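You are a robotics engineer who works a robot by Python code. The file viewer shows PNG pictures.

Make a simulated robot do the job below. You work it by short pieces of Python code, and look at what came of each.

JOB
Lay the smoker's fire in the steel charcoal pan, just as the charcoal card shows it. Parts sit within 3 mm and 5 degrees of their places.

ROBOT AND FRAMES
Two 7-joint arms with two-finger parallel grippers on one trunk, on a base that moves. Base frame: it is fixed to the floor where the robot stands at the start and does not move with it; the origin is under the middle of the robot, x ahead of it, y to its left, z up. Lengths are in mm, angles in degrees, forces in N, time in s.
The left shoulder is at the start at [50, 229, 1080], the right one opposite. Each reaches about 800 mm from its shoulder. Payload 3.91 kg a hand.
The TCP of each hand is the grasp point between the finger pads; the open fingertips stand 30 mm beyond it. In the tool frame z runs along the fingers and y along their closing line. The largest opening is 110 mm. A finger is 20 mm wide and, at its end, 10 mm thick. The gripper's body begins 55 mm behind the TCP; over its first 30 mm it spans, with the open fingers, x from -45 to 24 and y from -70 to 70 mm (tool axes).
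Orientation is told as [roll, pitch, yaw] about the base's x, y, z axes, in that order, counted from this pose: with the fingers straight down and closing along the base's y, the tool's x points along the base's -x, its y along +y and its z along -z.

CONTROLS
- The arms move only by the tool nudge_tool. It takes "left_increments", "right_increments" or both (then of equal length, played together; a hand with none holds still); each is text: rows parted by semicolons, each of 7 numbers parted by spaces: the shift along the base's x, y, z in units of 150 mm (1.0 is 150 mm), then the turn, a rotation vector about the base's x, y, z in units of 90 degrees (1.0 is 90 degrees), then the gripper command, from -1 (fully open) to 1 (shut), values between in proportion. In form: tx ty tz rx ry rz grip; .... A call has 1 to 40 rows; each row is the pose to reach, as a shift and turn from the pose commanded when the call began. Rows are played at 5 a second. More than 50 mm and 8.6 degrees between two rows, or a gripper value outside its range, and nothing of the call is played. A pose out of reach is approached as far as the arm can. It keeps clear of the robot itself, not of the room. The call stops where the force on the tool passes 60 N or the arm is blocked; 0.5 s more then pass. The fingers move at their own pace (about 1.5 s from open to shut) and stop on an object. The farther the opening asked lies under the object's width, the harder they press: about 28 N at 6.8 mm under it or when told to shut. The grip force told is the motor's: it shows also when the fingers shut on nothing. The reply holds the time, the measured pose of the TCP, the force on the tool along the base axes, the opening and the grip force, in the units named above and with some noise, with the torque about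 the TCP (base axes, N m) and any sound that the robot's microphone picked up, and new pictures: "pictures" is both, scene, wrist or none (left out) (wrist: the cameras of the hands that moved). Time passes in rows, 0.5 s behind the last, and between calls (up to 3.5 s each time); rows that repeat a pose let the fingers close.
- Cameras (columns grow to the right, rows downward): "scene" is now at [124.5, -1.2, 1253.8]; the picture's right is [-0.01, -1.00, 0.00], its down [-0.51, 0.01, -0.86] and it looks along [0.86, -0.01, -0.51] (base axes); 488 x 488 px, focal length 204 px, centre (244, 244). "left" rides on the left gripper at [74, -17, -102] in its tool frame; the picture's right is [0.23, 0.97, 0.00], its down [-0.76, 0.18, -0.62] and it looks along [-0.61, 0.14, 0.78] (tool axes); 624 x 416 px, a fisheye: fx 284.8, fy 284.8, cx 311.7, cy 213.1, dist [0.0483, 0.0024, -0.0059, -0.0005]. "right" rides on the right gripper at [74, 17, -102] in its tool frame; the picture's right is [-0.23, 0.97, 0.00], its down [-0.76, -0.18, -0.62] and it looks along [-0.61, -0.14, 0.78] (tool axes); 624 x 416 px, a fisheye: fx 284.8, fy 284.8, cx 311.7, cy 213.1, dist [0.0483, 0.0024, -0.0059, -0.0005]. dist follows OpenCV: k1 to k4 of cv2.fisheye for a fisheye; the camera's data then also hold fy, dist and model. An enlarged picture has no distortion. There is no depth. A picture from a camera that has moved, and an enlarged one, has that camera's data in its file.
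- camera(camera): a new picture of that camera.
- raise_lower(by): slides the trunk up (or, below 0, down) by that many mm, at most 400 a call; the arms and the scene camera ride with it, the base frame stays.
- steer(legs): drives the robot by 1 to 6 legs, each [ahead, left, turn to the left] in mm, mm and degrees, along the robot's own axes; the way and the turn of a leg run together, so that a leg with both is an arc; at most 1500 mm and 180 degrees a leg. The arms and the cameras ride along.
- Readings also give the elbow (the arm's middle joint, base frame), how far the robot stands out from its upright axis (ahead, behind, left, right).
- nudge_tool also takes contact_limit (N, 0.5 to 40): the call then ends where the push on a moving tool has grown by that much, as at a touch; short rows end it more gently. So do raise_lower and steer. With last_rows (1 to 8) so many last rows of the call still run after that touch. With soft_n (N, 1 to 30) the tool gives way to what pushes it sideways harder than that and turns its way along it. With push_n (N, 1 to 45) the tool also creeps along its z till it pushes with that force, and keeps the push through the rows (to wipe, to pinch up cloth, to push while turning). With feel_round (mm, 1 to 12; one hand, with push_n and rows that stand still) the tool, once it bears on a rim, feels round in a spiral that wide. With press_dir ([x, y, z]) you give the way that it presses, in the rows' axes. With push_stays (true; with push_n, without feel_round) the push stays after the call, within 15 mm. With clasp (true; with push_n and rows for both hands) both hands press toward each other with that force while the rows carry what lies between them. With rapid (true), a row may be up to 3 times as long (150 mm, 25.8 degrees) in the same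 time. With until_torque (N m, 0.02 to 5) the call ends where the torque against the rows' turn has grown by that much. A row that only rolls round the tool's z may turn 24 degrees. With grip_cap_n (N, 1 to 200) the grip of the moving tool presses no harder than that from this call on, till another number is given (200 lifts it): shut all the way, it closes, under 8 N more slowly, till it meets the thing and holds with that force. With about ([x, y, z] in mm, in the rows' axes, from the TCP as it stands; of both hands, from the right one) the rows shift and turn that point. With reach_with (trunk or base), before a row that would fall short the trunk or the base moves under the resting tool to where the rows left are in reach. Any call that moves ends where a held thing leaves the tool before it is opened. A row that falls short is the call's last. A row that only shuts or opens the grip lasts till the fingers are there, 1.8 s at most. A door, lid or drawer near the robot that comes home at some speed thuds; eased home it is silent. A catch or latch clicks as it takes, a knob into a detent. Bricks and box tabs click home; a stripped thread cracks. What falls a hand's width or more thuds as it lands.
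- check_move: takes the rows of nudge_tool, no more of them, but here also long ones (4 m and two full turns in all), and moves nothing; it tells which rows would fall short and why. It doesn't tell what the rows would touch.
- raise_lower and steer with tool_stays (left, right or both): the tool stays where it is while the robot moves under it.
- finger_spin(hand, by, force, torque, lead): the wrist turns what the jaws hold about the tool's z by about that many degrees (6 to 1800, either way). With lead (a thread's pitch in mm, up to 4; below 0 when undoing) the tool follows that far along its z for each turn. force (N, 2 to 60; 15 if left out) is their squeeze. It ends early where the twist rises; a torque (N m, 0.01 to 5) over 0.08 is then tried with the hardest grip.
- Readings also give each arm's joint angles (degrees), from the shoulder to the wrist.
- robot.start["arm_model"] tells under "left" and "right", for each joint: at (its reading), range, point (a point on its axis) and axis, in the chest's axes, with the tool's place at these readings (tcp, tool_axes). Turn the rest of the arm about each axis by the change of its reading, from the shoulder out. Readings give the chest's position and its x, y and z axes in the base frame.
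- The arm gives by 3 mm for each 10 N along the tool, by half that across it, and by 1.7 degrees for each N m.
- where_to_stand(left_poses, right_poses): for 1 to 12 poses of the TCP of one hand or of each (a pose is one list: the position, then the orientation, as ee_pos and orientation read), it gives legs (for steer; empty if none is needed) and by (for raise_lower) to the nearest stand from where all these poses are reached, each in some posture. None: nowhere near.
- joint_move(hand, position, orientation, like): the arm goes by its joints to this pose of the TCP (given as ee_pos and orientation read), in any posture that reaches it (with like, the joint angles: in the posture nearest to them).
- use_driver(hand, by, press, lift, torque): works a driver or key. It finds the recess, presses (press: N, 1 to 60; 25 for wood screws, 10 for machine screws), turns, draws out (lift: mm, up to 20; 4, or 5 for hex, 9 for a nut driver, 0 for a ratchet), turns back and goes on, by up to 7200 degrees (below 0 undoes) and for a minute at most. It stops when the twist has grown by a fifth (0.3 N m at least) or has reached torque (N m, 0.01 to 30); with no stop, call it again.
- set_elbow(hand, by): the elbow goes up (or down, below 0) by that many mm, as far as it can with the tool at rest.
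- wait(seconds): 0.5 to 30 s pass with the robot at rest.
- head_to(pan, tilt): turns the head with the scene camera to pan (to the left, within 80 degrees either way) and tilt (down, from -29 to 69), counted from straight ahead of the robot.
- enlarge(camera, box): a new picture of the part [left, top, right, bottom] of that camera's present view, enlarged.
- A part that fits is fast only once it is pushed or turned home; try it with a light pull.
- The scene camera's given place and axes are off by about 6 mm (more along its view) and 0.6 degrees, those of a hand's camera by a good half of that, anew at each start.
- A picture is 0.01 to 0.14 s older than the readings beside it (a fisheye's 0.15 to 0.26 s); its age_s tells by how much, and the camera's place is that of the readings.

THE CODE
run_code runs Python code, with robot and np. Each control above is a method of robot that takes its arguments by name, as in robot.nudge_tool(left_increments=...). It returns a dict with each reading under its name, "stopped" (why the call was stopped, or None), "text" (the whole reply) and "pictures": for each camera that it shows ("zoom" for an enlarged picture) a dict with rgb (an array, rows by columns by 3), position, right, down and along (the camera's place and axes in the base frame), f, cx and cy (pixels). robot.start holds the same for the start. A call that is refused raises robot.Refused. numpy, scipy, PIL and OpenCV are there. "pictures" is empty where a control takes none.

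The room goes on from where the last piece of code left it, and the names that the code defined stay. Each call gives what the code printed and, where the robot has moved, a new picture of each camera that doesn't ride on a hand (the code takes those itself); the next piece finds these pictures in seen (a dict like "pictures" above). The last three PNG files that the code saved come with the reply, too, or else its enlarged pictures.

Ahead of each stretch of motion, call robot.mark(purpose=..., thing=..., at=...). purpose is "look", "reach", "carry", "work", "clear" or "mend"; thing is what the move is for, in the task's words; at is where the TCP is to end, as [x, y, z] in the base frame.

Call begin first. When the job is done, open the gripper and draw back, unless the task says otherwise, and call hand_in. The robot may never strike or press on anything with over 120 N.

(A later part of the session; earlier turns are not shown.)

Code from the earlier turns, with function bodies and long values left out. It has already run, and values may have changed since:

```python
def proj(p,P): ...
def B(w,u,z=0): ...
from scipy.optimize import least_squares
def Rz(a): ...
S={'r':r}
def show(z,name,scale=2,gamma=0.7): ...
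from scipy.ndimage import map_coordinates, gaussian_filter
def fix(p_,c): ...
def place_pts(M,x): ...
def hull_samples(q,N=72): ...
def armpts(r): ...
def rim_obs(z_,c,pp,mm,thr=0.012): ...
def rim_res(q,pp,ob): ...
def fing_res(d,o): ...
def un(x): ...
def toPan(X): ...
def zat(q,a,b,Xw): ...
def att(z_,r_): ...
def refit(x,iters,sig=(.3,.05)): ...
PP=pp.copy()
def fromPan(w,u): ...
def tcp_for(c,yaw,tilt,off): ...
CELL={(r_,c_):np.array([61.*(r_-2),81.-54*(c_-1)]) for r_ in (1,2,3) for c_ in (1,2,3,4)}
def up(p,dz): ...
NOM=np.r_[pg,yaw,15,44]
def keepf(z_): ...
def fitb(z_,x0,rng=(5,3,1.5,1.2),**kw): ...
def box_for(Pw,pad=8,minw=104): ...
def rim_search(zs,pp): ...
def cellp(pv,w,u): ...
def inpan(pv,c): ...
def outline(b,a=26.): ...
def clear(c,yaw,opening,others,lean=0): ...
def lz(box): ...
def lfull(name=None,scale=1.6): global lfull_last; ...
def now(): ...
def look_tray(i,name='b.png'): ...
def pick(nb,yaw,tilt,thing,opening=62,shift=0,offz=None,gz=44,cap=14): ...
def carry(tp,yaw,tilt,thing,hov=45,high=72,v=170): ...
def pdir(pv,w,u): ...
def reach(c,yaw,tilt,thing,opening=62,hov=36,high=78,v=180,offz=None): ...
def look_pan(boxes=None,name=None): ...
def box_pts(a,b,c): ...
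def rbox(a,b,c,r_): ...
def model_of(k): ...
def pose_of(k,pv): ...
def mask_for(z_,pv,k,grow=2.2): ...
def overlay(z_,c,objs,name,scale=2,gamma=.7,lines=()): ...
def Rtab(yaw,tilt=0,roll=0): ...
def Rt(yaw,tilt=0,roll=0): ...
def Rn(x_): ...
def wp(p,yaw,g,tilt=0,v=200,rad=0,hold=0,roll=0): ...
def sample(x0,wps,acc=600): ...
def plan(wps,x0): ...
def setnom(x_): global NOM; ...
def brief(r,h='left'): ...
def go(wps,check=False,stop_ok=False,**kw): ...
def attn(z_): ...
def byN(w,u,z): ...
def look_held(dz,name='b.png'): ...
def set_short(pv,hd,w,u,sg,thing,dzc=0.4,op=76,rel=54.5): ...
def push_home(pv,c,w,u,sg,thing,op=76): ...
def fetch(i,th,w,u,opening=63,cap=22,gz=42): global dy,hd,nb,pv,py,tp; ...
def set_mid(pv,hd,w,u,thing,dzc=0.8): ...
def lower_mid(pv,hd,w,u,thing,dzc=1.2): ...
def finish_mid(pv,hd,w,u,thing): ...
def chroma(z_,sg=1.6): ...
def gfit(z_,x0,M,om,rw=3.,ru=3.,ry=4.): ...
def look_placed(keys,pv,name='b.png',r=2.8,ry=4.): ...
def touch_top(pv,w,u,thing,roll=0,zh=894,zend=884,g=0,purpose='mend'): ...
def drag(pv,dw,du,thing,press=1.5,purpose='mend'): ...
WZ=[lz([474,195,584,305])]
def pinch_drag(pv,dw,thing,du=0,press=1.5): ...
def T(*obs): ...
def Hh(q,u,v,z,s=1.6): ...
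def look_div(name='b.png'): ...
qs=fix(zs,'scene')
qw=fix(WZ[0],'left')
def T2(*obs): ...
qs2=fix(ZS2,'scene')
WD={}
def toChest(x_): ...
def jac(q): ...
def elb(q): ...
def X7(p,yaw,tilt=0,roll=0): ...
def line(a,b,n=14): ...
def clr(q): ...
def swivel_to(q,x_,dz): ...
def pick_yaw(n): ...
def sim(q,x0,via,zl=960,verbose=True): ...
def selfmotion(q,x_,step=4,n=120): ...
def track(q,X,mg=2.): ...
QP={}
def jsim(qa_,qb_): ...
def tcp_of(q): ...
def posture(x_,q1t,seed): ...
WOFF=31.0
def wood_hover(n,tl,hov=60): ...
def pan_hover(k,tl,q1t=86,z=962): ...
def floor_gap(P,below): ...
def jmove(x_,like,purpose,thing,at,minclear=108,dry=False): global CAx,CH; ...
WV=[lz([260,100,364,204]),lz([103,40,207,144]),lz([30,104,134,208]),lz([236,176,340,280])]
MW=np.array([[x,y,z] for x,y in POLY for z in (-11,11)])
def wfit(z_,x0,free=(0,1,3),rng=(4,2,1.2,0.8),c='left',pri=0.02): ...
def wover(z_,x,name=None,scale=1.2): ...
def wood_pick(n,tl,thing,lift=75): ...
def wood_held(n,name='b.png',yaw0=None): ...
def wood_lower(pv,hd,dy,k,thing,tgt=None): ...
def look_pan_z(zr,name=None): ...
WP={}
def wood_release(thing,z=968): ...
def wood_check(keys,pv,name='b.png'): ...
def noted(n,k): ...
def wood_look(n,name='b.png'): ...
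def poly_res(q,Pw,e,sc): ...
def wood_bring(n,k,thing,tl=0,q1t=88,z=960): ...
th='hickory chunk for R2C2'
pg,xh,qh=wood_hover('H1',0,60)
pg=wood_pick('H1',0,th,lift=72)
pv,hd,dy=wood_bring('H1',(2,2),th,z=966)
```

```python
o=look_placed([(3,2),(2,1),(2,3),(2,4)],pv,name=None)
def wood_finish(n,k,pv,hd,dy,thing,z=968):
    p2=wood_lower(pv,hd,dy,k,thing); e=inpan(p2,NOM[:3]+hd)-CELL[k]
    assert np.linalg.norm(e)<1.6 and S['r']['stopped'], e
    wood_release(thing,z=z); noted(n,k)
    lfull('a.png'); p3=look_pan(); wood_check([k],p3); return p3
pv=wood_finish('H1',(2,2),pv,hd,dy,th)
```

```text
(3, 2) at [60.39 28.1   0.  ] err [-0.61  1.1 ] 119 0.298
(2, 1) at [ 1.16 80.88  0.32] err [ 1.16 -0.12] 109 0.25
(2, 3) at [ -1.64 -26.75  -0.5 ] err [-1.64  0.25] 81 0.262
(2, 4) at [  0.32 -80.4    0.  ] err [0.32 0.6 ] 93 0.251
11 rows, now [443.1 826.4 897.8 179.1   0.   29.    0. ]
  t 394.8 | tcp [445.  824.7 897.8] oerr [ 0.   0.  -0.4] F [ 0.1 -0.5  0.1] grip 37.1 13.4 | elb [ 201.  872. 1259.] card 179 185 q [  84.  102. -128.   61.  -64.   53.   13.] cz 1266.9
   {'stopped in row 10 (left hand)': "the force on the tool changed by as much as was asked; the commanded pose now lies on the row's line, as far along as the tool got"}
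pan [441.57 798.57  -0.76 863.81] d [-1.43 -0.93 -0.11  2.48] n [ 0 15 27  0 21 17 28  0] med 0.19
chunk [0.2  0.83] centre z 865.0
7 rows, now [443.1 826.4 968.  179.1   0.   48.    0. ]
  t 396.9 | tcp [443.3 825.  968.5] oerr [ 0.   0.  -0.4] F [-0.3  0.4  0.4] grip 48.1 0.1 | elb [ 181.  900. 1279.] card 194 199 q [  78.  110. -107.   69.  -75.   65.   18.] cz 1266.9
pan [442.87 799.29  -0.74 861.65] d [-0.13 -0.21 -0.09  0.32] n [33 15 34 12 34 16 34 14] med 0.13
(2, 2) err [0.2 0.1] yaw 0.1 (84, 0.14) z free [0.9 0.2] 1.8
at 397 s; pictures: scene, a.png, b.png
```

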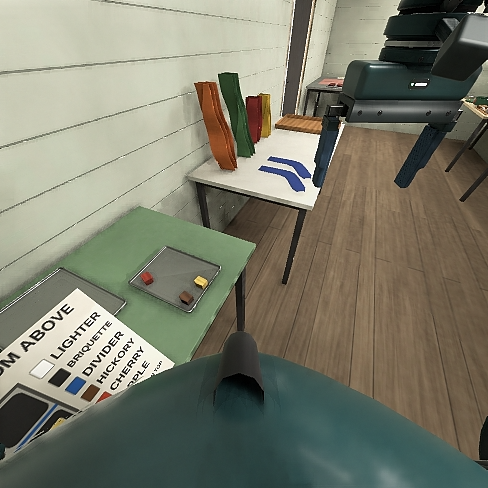

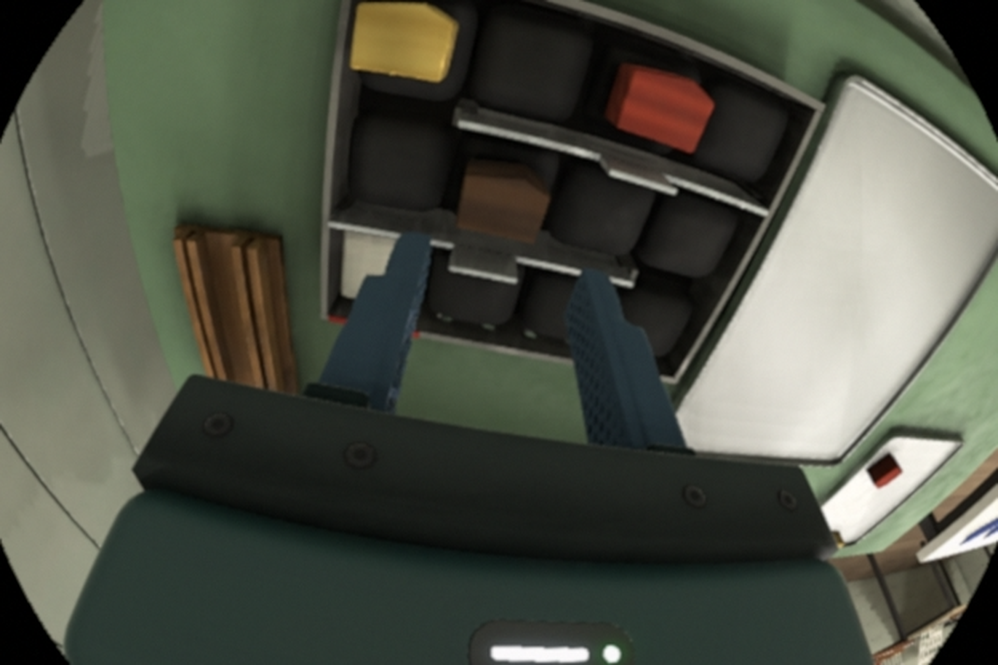

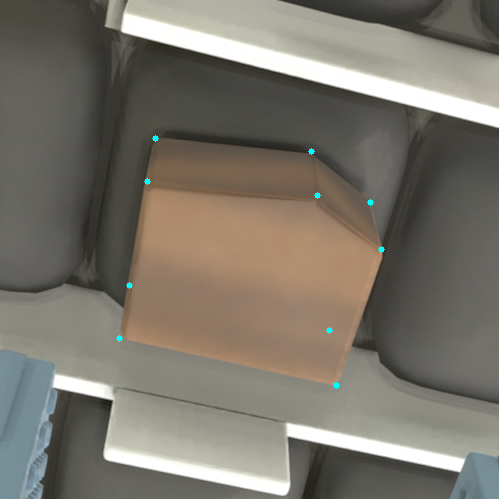

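```python
th='hickory chunk for R1C2'; WD['H2'][:2]+=[-1.4,1.0]; pg,xh,qh=wood_hover('H2',-14,66); tp,xp,qp=pan_hover((1,2),-14,88,z=966); jsim(qh,qp)
jmove(xh,qh,'reach',th,pg); wood_look('H2')
zr_=lz([270,170,420,320]); show(zr_,'c.png',1.3,.7)
```

```text
H2 clear at pick [178. 140. 178. 271.]
   hover [  88.  111. -114.   70.  -75.   80.   19.] put [  93.  103. -135.   62.  -64.   67.   14.] [175. 178. 200. 314.]
   joint path: dev 123.0 z [929. 933. 935. 936. 937. 939. 944. 953. 966.] lean 15.0 clear [182. 147. 145. 242.] mid [312. 467. 937.]
   joint path: dev 119.0 z [968. 940. 923. 914. 913. 916. 920. 925. 929.] lean 14.0 clear [176. 138. 134. 247.] mid [309. 448. 913.]
   gap below 23 lowest 913.0 like [ 100.   22. -136.   86.  -68.   63.   20.]
  t 400.4 | tcp [ 68.7 308.3 929.7] oerr [-0.3 -0.2 -0.4] F [-0.3 -0.2 -0.1] grip 48.1 0.0 | elb [ 163.  476. 1301.] card 213 171 q [ 100.   23. -134.   87.  -70.   64.   21.] cz 1266.8
H2 [ 70.3  318.08 833.5   -7.25] d [ 1.56  1.18  0.   -1.26] (110, 0.11)
at 400 s; pictures: scene, a.png, b.png, c.png
```

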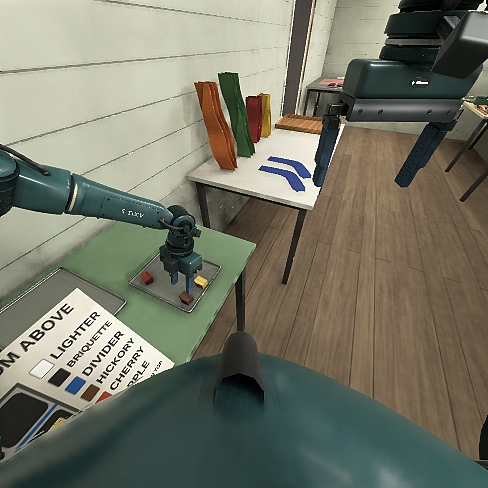

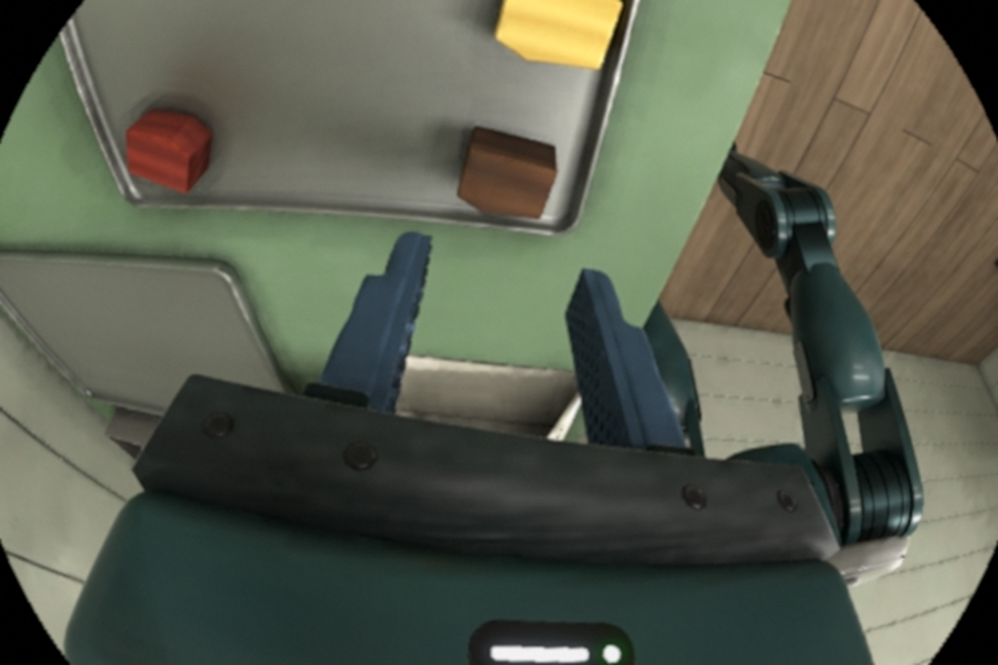

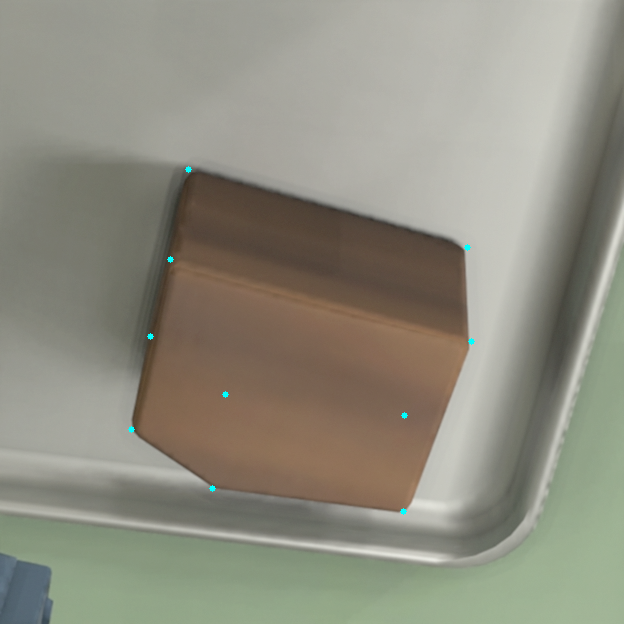

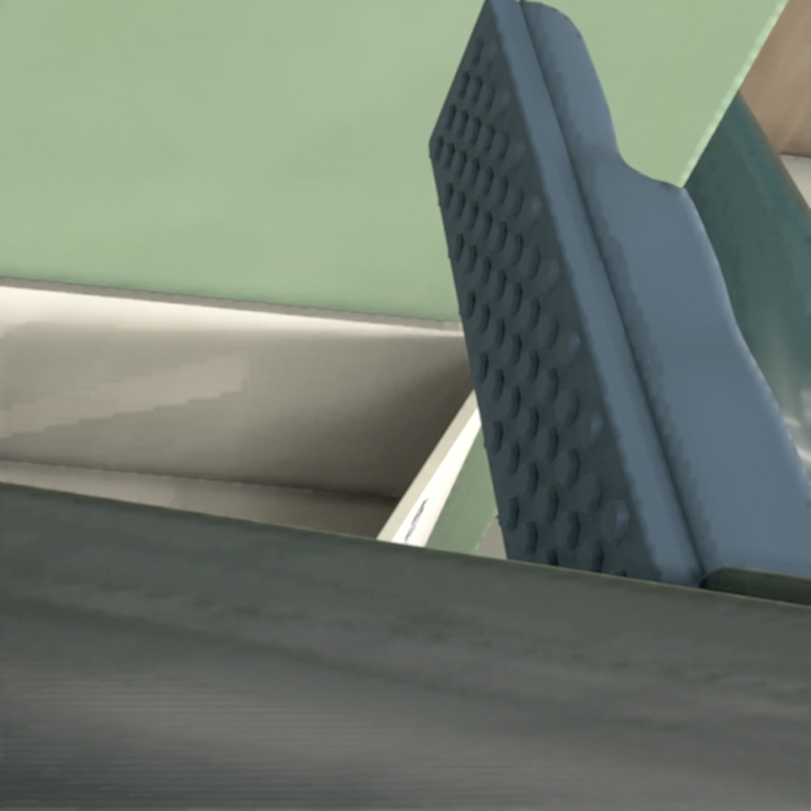

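```python
zr_=lz([320,30,424,134]); show(zr_,'c.png',1.5,.7); qh_=fix(zr_,'left')
for z in (826,829,832,835): print(z,[Hh(qs2,*a,z,2.2)[:2] for a in [(872,592),(700,842)]])
```

```text
826 [array([ 30.02, 248.01]), array([ 29.64, 305.38])]
829 [array([ 28.67, 249.47]), array([ 28.29, 306.55])]
832 [array([ 27.31, 250.94]), array([ 26.94, 307.73])]
835 [array([ 25.96, 252.4 ]), array([ 25.58, 308.9 ])]
at 400 s; pictures: c.png
```

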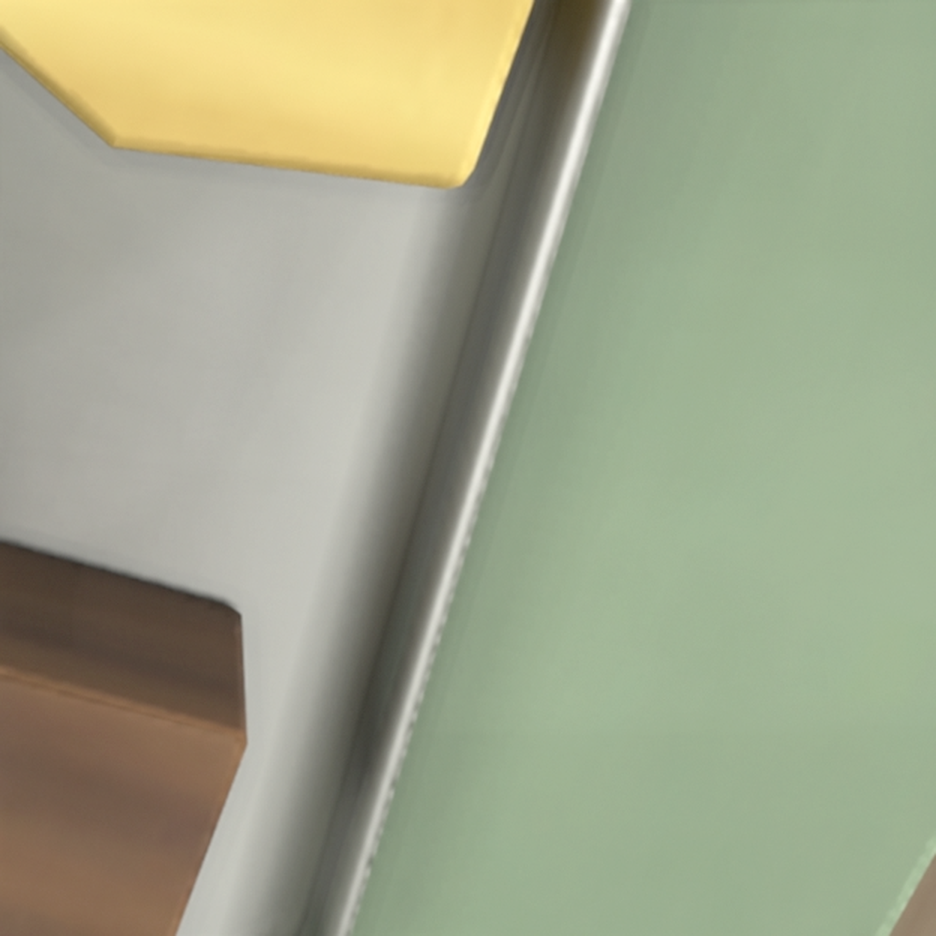

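```python
for z in (826,829,832,835): print(z,[Hh(qh_,*a,z,1.5)[:2] for a in [(580,125),(405,720)]], 'floor edge',Hh(qh_,375,350,822.5,1.5)[:2])
# the far-left corner of the tray, seen from the first pick and from the head
qc1=fix(WV[2],'left'); print(T2((qc1,118,932-624,1),(qs,46,517,2),(qw,300,80,1.5)))
print(T2((fix(WZ[0],'left'),600,148,1.5),(qs,222,325,2)), [Hh(qw,600,143,z,1.5)[0] for z in (828,831,834)],[Hh(qs,222,330,z,2)[0] for z in (828,831,834)])
```

```text
826 [array([ 33.04, 261.81]), array([ 31.92, 313.63])] floor edge [ 43.9  281.65]
829 [array([ 33.75, 260.98]), array([ 32.65, 311.95])] floor edge [ 43.9  281.65]
832 [array([ 34.46, 260.15]), array([ 33.37, 310.27])] floor edge [ 43.9  281.65]
835 [array([ 35.17, 259.32]), array([ 34.1 , 308.59])] floor edge [ 43.9  281.65]
(array([289.7, 350.4, 826.8]), array([1.4, 1.6, 2.2]))
(array([290.8, 260.7, 819.1]), array([11.5, 11.5])) [np.float64(292.75), np.float64(293.85), np.float64(294.95)] [np.float64(293.07), np.float64(290.38), np.float64(287.69)]
at 400 s; pictures: none, as the robot has not moved
```

```python
pg=wood_pick('H2',-14,th,lift=74)
pv,hd,dy=wood_bring('H2',(1,2),th,tl=-14,z=970)
```

```text
17 rows, now [ 69.4 310.6 863.6  82.7 -14.   29.    0. ]
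  t 404.6 | tcp [ 70.3 310.3 863.9] oerr [-0.2  0.  -0.4] F [ 0.2  0.5 -0.2] grip 36.8 13.5 | elb [ 168.  482. 1231.] card 153 115 q [  85.   24. -125.   79.  -81.   66.   20.] cz 1266.9
5 rows, now [ 69.4 310.6 937.6  82.7 -14.   29.    0. ]
  t 406.1 | tcp [ 68.7 308.5 938.1] oerr [-0.2  0.  -0.4] F [-0.6 -0.  -0.3] grip 36.8 14.0 | elb [ 183.  494. 1276.] card 193 156 q [  94.   28. -123.   88.  -79.   72.   22.] cz 1266.9
   hover [  88.  112. -112.   71.  -76.   81.   20.] put [  93.  105. -133.   63.  -66.   68.   15.] [171. 174. 200. 314.]
   joint path: dev 123.0 z [938. 941. 943. 944. 947. 950. 954. 961. 970.] lean 14.0 clear [179. 140. 150. 237.] mid [323. 483. 947.]
   gap below 33 lowest 938.0 like [  88.  112. -112.   71.  -76.   81.   20.]
  t 409.3 | tcp [390.6 827.  970.1] oerr [ 0.1 -0.1 -0.3] F [-0.6  1.  -0.1] grip 36.8 13.2 | elb [ 174.  906. 1274.] card 191 192 q [  83.  111. -111.   71.  -74.   79.   19.] cz 1269.6
4 rows, now [389.8 827.2 920.8 179.4 -14.   29.    0. ]
  t 410.6 | tcp [390.  827.1 921.4] oerr [ 0.3 -0.1 -0.4] F [ 0.  -0.6 -0.8] grip 36.8 13.7 | elb [ 187.  888. 1265.] card 183 184 q [  84.  106. -123.   66.  -67.   70.   16.] cz 1269.6
pan [442.4  798.94  -0.65 860.84] d [-0.6  -0.56  0.   -0.49] n [16  0 13 15 26  0 12 22] med 0.16
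held off [-1.56 -0.14  0.    0.97] (108, 0.26) | z free [-0.28  0.07  1.56  0.95] (110, 0.21)
[ -8.42   0.05 -29.3 ] 0.9607999998730463 err [-0.33  0.61]
at 411 s; pictures: scene, a.png, b.png
```

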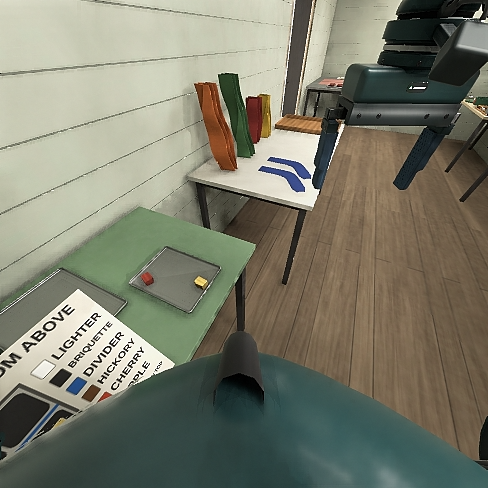

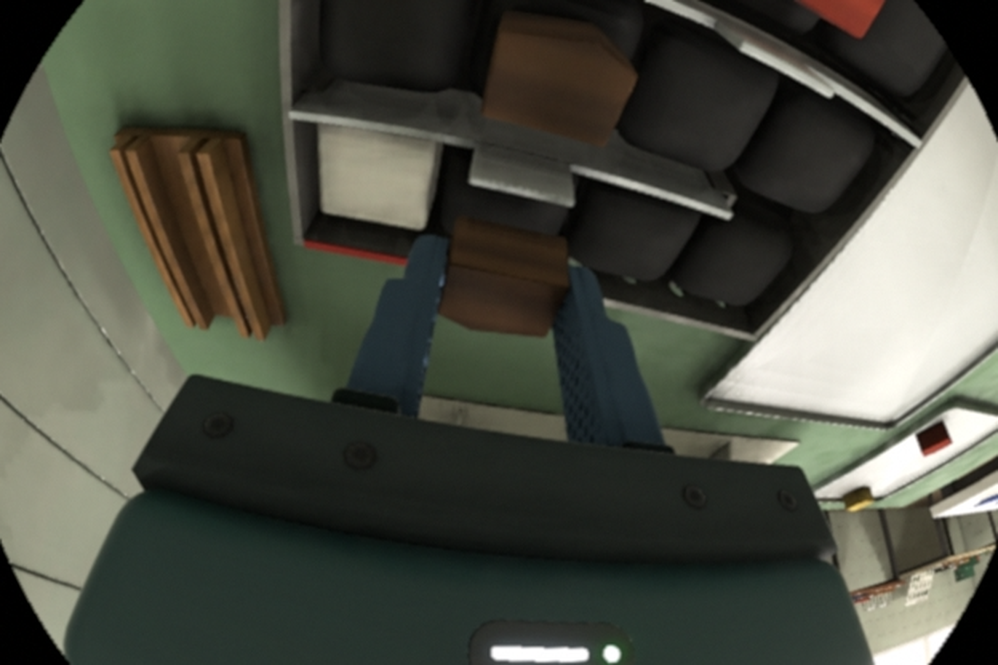

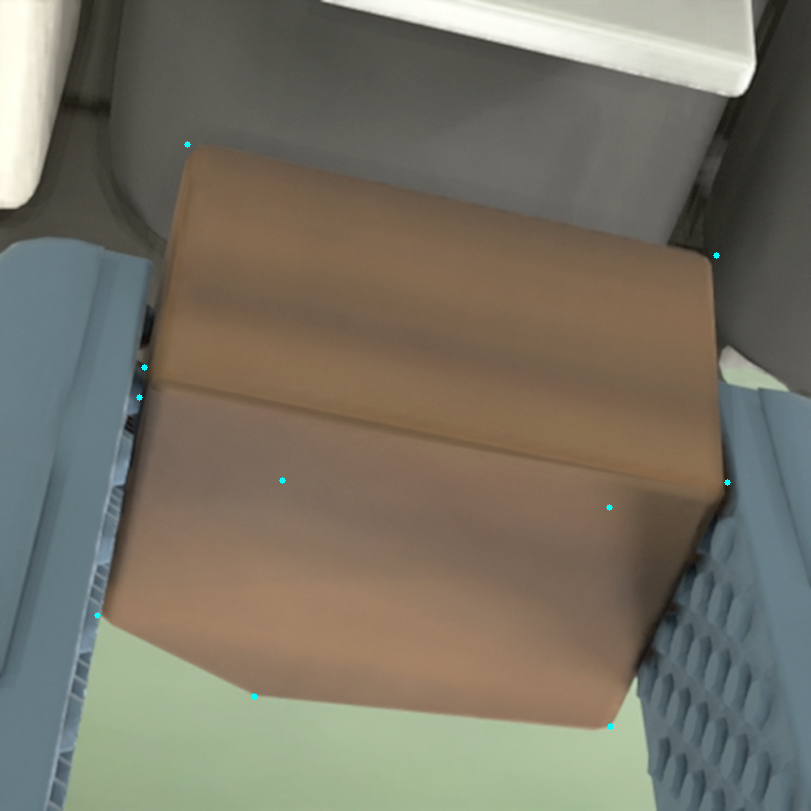

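```python
def wedges(z_,x,mm=1.3):
    q=fix(z_,'left'); im=z_['rgb'].astype(float); E=gaussian_filter(im[...,0]-im[...,2],1.0); sc=q['f']/((B(*x[:3])-q['position'])@q['along']); c0=proj(q,B(*x[:3]))[0]; ref=np.median(E[int(c0[1])-15:int(c0[1])+15,int(c0[0])-15:int(c0[0])+15])
    p_,n=hull_samples(proj(q,place_pts(MW,x)),110); t=np.arange(-mm*sc,mm*sc+.1,.5); Q=p_[:,None]+t[None,:,None]*n[:,None]-.5
    pr=map_coordinates(E,[Q[...,1],Q[...,0]],order=1,mode='nearest'); i=(-np.gradient(pr,axis=1)).argmax(1); e=p_+t[i,None]*n
    a=map_coordinates(E,[(e-4*n)[:,1]-.5,(e-4*n)[:,0]-.5],order=1,mode='nearest'); b=map_coordinates(E,[(e+5*n)[:,1]-.5,(e+5*n)[:,0]-.5],order=1,mode='nearest')
    ok=(i>0)&(i<len(t)-1)&(a-b>0.22*ref)&(b<0.45*a); return q,e[ok],sc
views=[]
for z_,x in zip(WV,[[89,189.65,833.5,-150],[207.1,229.4,833.5,-126],[236.6,315.6,833.5,159.6],[59.9,247.6,833.5,-5.8]]): views.append((z_,wfit(z_,x)[0],822.5))
views.append((WZ[0],wfit(WZ[0],[238,312,833.5,160.5])[0],822.5)); views.append((WZ[0],wfit(WZ[0],[207,228,833.5,-125.7])[0],822.5))
x0=np.r_[NOM[:3]+hd,NOM[3]+WD['H2'][3]-pick_yaw('H2')]; z_=lz([262,118,366,222]); views.append((z_,wfit(z_,x0)[0],x0[2]-11.5))
x0=np.r_[cellp(pv,*WP[2,2][:2]),866.7,WP[2,2][2]+pv[2]]; z_=lz(box_for(place_pts(MW,x0),12)); views.append((z_,wfit(z_,x0)[0],855.7+pv[5]-PP[5]))
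OB=[wedges(z_,x) for z_,x,_ in views]; P00=MW[::2,:2].copy()
def shape(y): return np.array([[a,b,z] for a,b in P00+y[:10].reshape(5,2) for z in (-y[10]/2,y[10]/2)])
def res_(y):
    M=shape(y); out=[y[:10]*.3,[(y[:10].reshape(5,2).mean(0)*20)][0],[(y[3]-y[5])*20]]
    for j,((q,e,sc),(z_,x,zb)) in enumerate(zip(OB,views)):
        xx=y[11+4*j:15+4*j]; out+=[poly_res(q,place_pts(M,xx),e,sc),[(xx[2]-y[10]/2-zb)*.5]]
    return np.concatenate(out)
s_=least_squares(res_,np.r_[np.zeros(10),22,np.concatenate([v[1] for v in views])],loss='soft_l1',f_scale=.3)
print(shape(s_.x)[::2,:2].round(1).tolist(),s_.x[10],np.median(abs(s_.fun)),[round(s_.x[13+4*j]-s_.x[10]/2-v[2],1) for j,v in enumerate(views)])
MW_new=shape(s_.x); print(s_.x[11+24:15+24]-np.r_[NOM[:3],0])
```

```text
[[-19.0, 12.0], [-18.4, -13.6], [18.4, -13.6], [18.8, 10.4], [6.9, 15.6]] 22.57669879388696 0.06309580299943668 [np.float64(1.5), np.float64(-0.0), np.float64(-0.3), np.float64(0.1), np.float64(-1.7), np.float64(-4.9), np.float64(1.1), np.float64(1.3)]
[ -7.6    0.12 -28.4   89.61]
at 411 s; pictures: 1242_zoom.png, 1243_zoom.png
```

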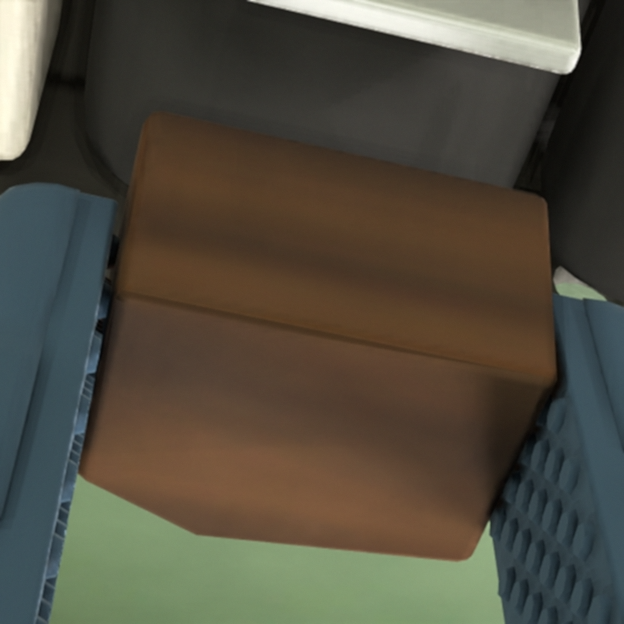

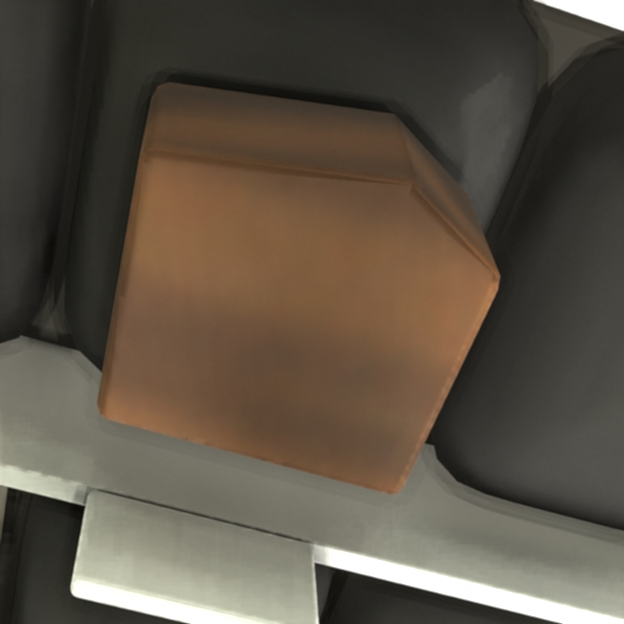

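```python
MW=MW_new.copy(); hd=np.array([-7.7,0.1,-28.8])
pv=wood_finish('H2',(1,2),pv,hd,0.5,th,z=972)
```

```text
11 rows, now [389.4 826.5 895.6 178.9 -14.   29.    0. ]
  t 413.1 | tcp [389.6 826.5 895.6] oerr [-0.  -0.2 -0.6] F [ 0.2  0.6 -0.3] grip 36.8 14.0 | elb [ 198.  876. 1256.] card 177 180 q [  86.  103. -130.   64.  -62.   66.   13.] cz 1267.8
   {'stopped in row 10 (left hand)': "the force on the tool changed by as much as was asked; the commanded pose now lies on the row's line, as far along as the tool got"}
pan [444.26 798.66  -0.67 861.91] d [ 1.26 -0.84 -0.02  0.59] n [ 0  0 14 13 30  0 17 11] med 0.12
chunk [-1.87  0.23] centre z 866.2
Traceback (most recent call last):
  File "code186", line 2, in <module>
    pv=wood_finish('H2',(1,2),pv,hd,0.5,th,z=972)
  File "code180", line 4, in wood_finish
    assert np.linalg.norm(e)<1.6 and S['r']['stopped'], e
           ^^^^^^^^^^^^^^^^^^^^^^^^^^^^^^^^^^^^^^^^^^^
AssertionError: [-1.87  0.23]
at 413 s; pictures: scene, 1249_zoom.png, 1250_zoom.png, 1251_zoom.png
```

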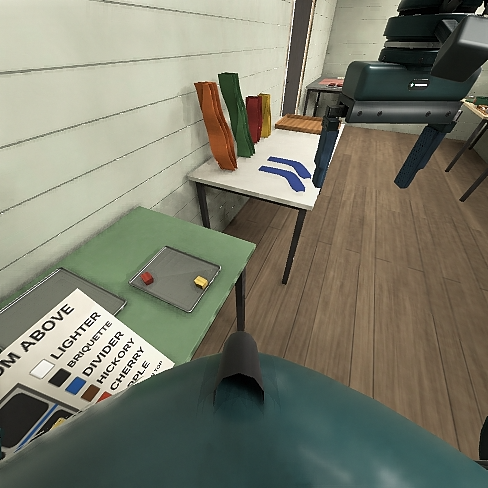

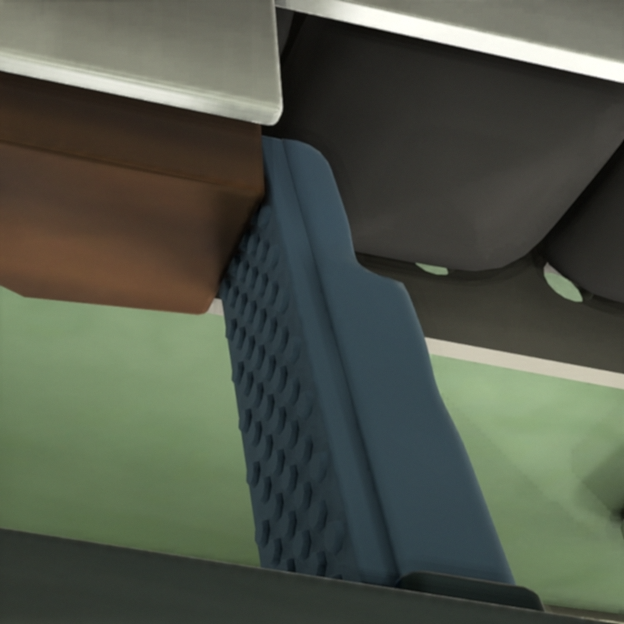

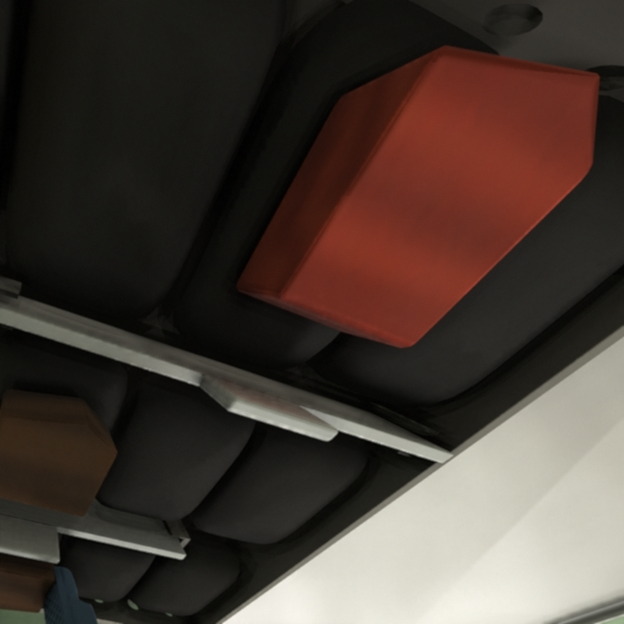

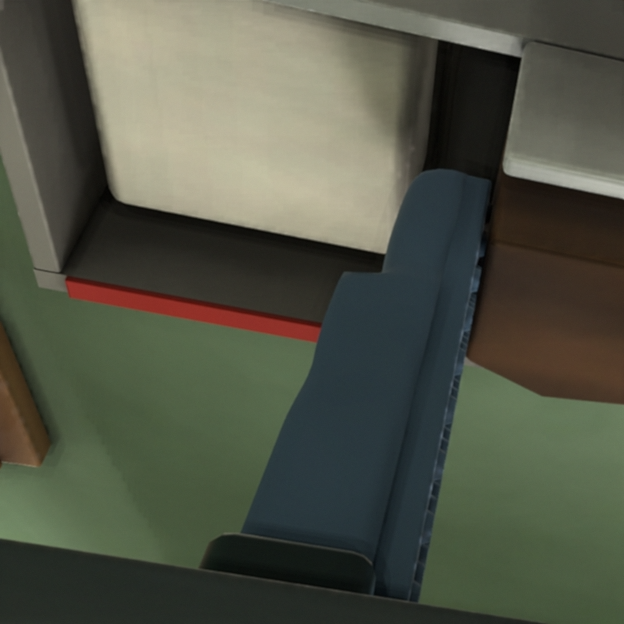

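```python
lfull('a.png'); x0=np.r_[cellp(pv,*WP[2,2][:2]),867.3,WP[2,2][2]+pv[2]]; z_=lz(box_for(place_pts(MW,x0),12))
c=NOM[:3]+hd; x0[2]=c[2]; o=wfit(z_,x0); o2=wfit(z_,o[0],free=(0,1,2,3),rng=(1.5,1)); wover(z_,o[0],'b.png',1)
print(o,o2,'held',c,'diff',Rz(pv[2])[:2,:2].T@(o[0][:2]-c[:2]),Rz(pv[2])[:2,:2].T@(o2[0][:2]-c[:2]))
p2=look_pan_z(860.8); print(inpan(p2,c)-CELL[1,2],inpan(p2,o[0]))
```

```text
(array([443.22, 826.51, 866.83, -91.  ]), 110, 0.09) (array([443.37, 826.55, 867.26, -91.13]), 110, 0.05) held [381.71 826.63 866.83] diff [61.51  0.58] [61.65  0.63]
pan [444.32 798.59  -0.74 861.87] n [ 0  0 14 11 30  0 15 12] med 0.14
[-1.96  0.23] [-1.46 27.91]
at 413 s; pictures: a.png, b.png
```

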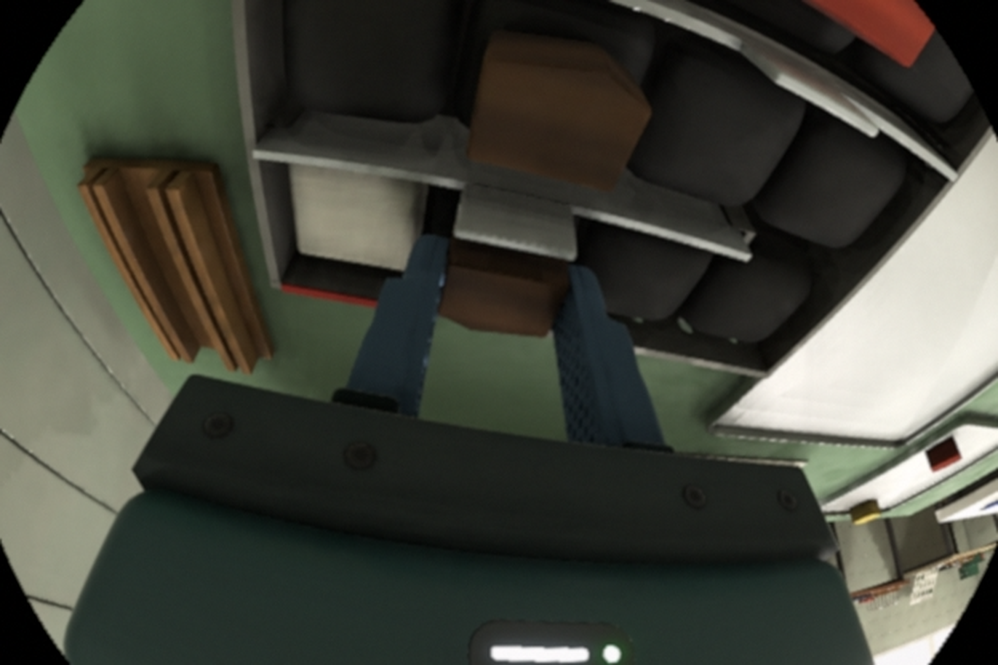

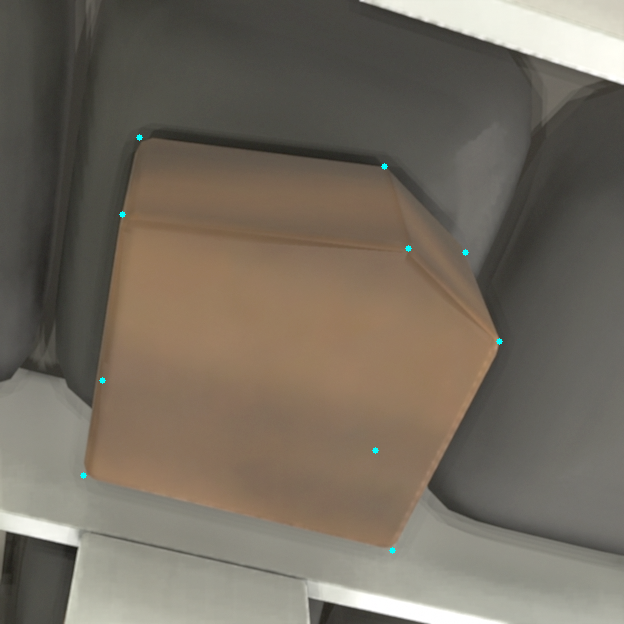

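```python
wood_release(th,z=972); noted('H2',(1,2))
lfull('a.png'); pv=look_pan(); wood_check([(1,2),(2,2)],pv); o=look_placed([(1,1),(1,3),(2,3),(2,1)],pv,name=None)
```

```text
8 rows, now [389.4 826.5 972.  178.9 -14.   48.    0. ]
  t 415.4 | tcp [389.4 826.6 972.9] oerr [-0.  -0.2 -0.5] F [-0.7 -0.8 -0.7] grip 47.9 0.1 | elb [ 169.  909. 1275.] card 191 191 q [  82.  112. -108.   72.  -73.   79.   18.] cz 1266.6
pan [442.31 799.61  -0.55 860.24] d [-0.69  0.11  0.1  -1.09] n [40 13 21 26 40 13 19 33] med 0.12
(1, 2) err [-0.4 -0.6] yaw -0.9 (110, 0.22) z free [ 0.6 -0.4] 2.0
(2, 2) err [ 0.7 -0.4] yaw -0.5 (85, 0.19) z free [ 1.3 -0.2] 2.0
(1, 1) at [-60.88  81.6   -0.26] err [0.12 0.6 ] 116 0.387
(1, 3) at [-61.4  -27.84  -0.5 ] err [-0.4  -0.84] 112 0.284
(2, 3) at [  0.24 -27.02   0.5 ] err [ 0.24 -0.02] 96 0.324
(2, 1) at [ 1.04 80.6   0.32] err [ 1.04 -0.4 ] 52 0.37
at 415 s; pictures: scene, a.png, b.png
```

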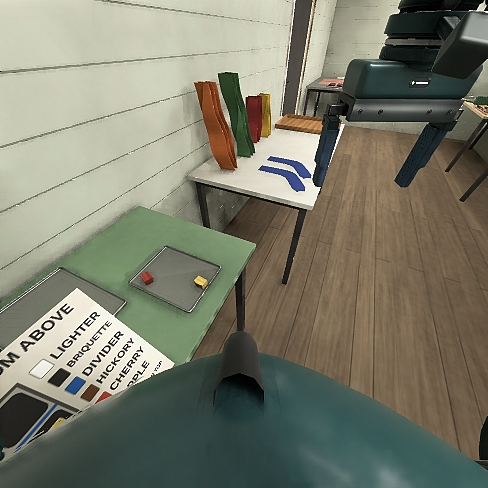

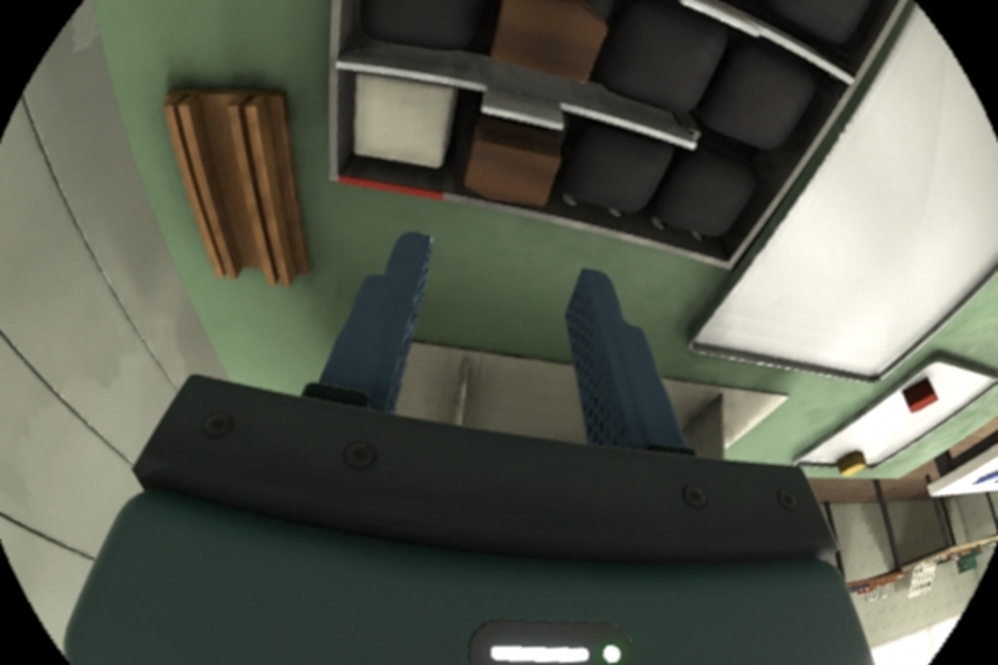

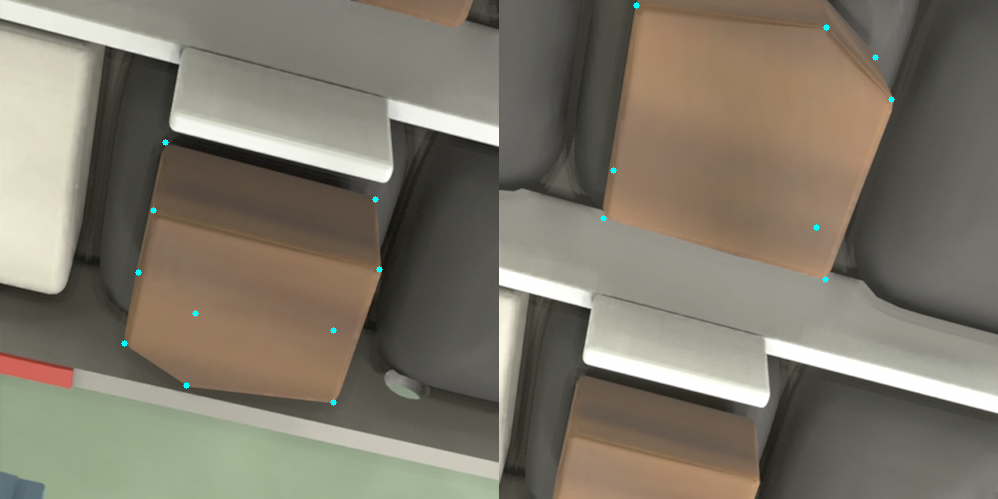

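```python
th='apple chunk for R2C4'; pg,xh,qh=wood_hover('A2',0,62); jmove(xh,qh,'reach',th,pg); wood_look('A2')
```

```text
A2 clear at pick [179. 150. 234. 310.]
   joint path: dev 127.0 z [973. 949. 933. 924. 920. 921. 923. 926. 926.] lean 14.0 clear [177. 145. 148. 260.] mid [315. 444. 920.]
   gap below 36 lowest 920.0 like [ 100.   19. -136.   82.  -71.   50.   21.]
  t 419.0 | tcp [ 61.2 246.8 927.2] oerr [-0.1 -0.1 -0.5] F [-0.7 -0.2 -0.5] grip 47.9 0.1 | elb [ 153.  464. 1303.] card 216 182 q [  99.   20. -134.   83.  -73.   51.   22.] cz 1266.6
A2 [ 60.68 247.63 833.5   -6.27] d [ 0.72 -0.06  0.   -0.58] (110, 0.1)
at 419 s; pictures: scene, a.png, b.png
```

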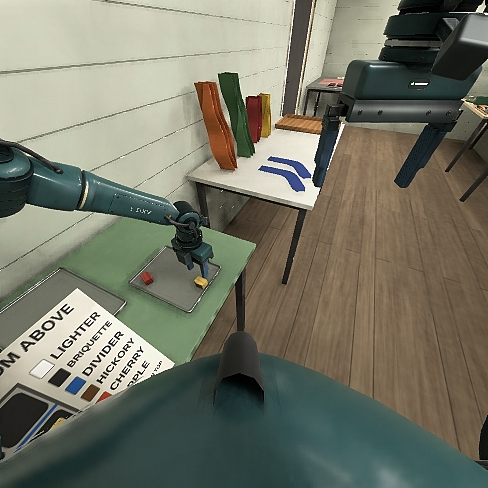

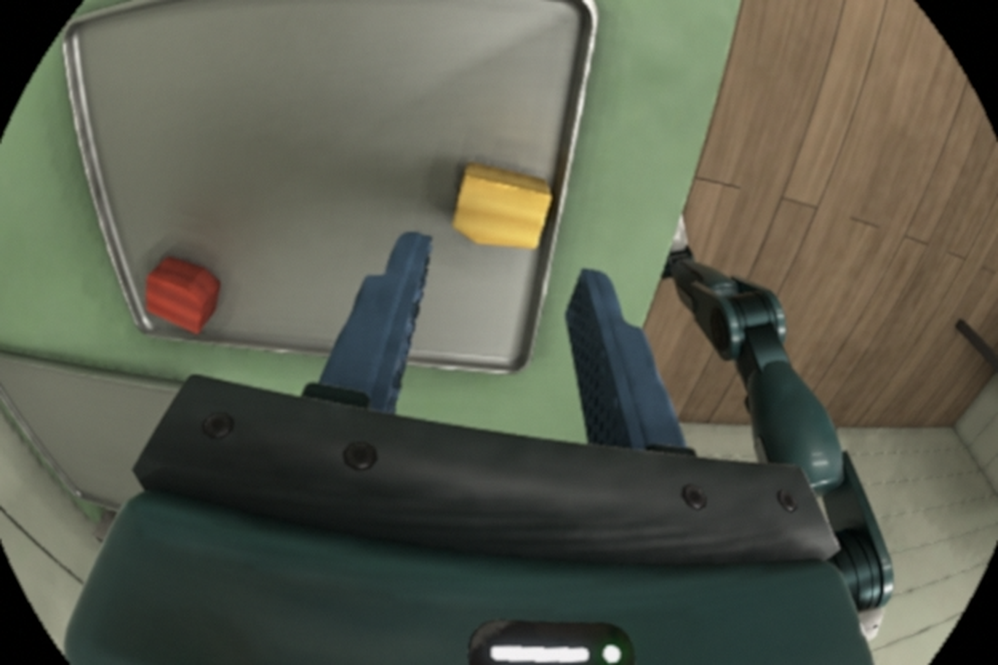

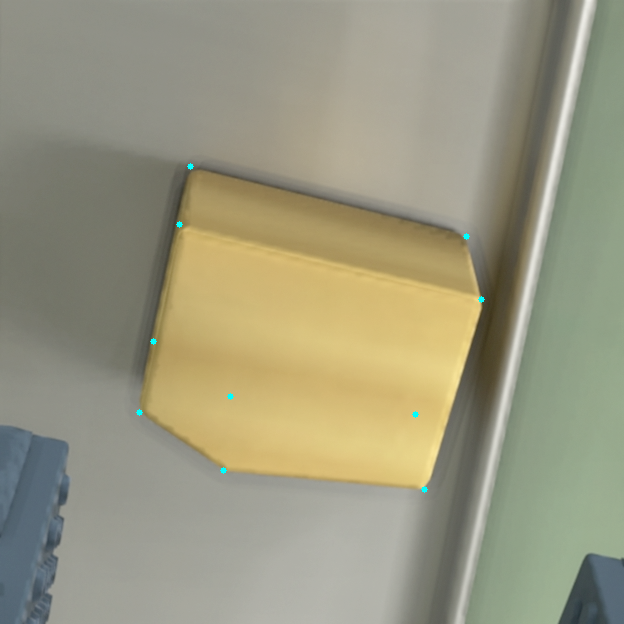

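```python
pg=wood_pick('A2',0,th,lift=66)
pv,hd,dy=wood_bring('A2',(2,4),th,z=958)
```

```text
16 rows, now [ 60.7 247.6 864.5  83.7   0.   29.    0. ]
  t 423.1 | tcp [ 61.7 247.9 865. ] oerr [-0.1 -0.1 -0.3] F [-1.3  0.6 -0.8] grip 36.8 12.8 | elb [ 159.  470. 1233.] card 154 126 q [  86.   21. -125.   75.  -84.   53.   22.] cz 1266.7
5 rows, now [ 60.7 247.6 930.5  83.7   0.   29.    0. ]
  t 424.5 | tcp [ 62.6 246.6 929.8] oerr [-0.1 -0.1 -0.3] F [ 0.4 -0.  -0.4] grip 36.8 13.1 | elb [ 175.  483. 1273.] card 191 160 q [  93.   25. -123.   83.  -82.   59.   23.] cz 1266.7
   hover [  88.  101. -112.   74.  -83.   67.   35.] put [  84.   94. -123.   68.  -73.   55.   33.] [177. 193. 249. 349.]
   joint path: dev 106.0 z [931. 933. 935. 937. 939. 942. 945. 951. 958.] lean 1.0 clear [179. 144. 182. 266.] mid [325. 403. 939.]
   gap below 27 lowest 931.0 like [  88.  101. -112.   74.  -83.   67.   35.]
  t 427.7 | tcp [442.9 717.5 957.8] oerr [-0.2 -0.1 -0.8] F [ 0.3  0.4 -1. ] grip 36.8 12.8 | elb [ 207.  864. 1266.] card 185 198 q [  86.  101. -111.   74.  -81.   66.   34.] cz 1270.7
4 rows, now [442.1 718.5 921.7 179.4   0.   29.    0. ]
  t 428.7 | tcp [443.5 718.5 922.1] oerr [-0.2  0.  -0.8] F [-0.2  0.2  0. ] grip 36.8 12.4 | elb [ 218.  847. 1263.] card 183 198 q [  83.   97. -117.   70.  -76.   58.   32.] cz 1270.7
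pan [440.08 799.14  -0.42 859.03] d [-2.92 -0.36  0.23 -2.3 ] n [22 39 33 14 24 40 31 14] med 0.1
held off [-0.48  0.08  0.    0.86] (110, 0.12) | z free [-0.04  0.14  0.86  0.74] (110, 0.09)
[ -0.26   0.11 -30.57] 0.7988826111694891 err [2.33 0.49]
at 429 s; pictures: scene, a.png, b.png
```

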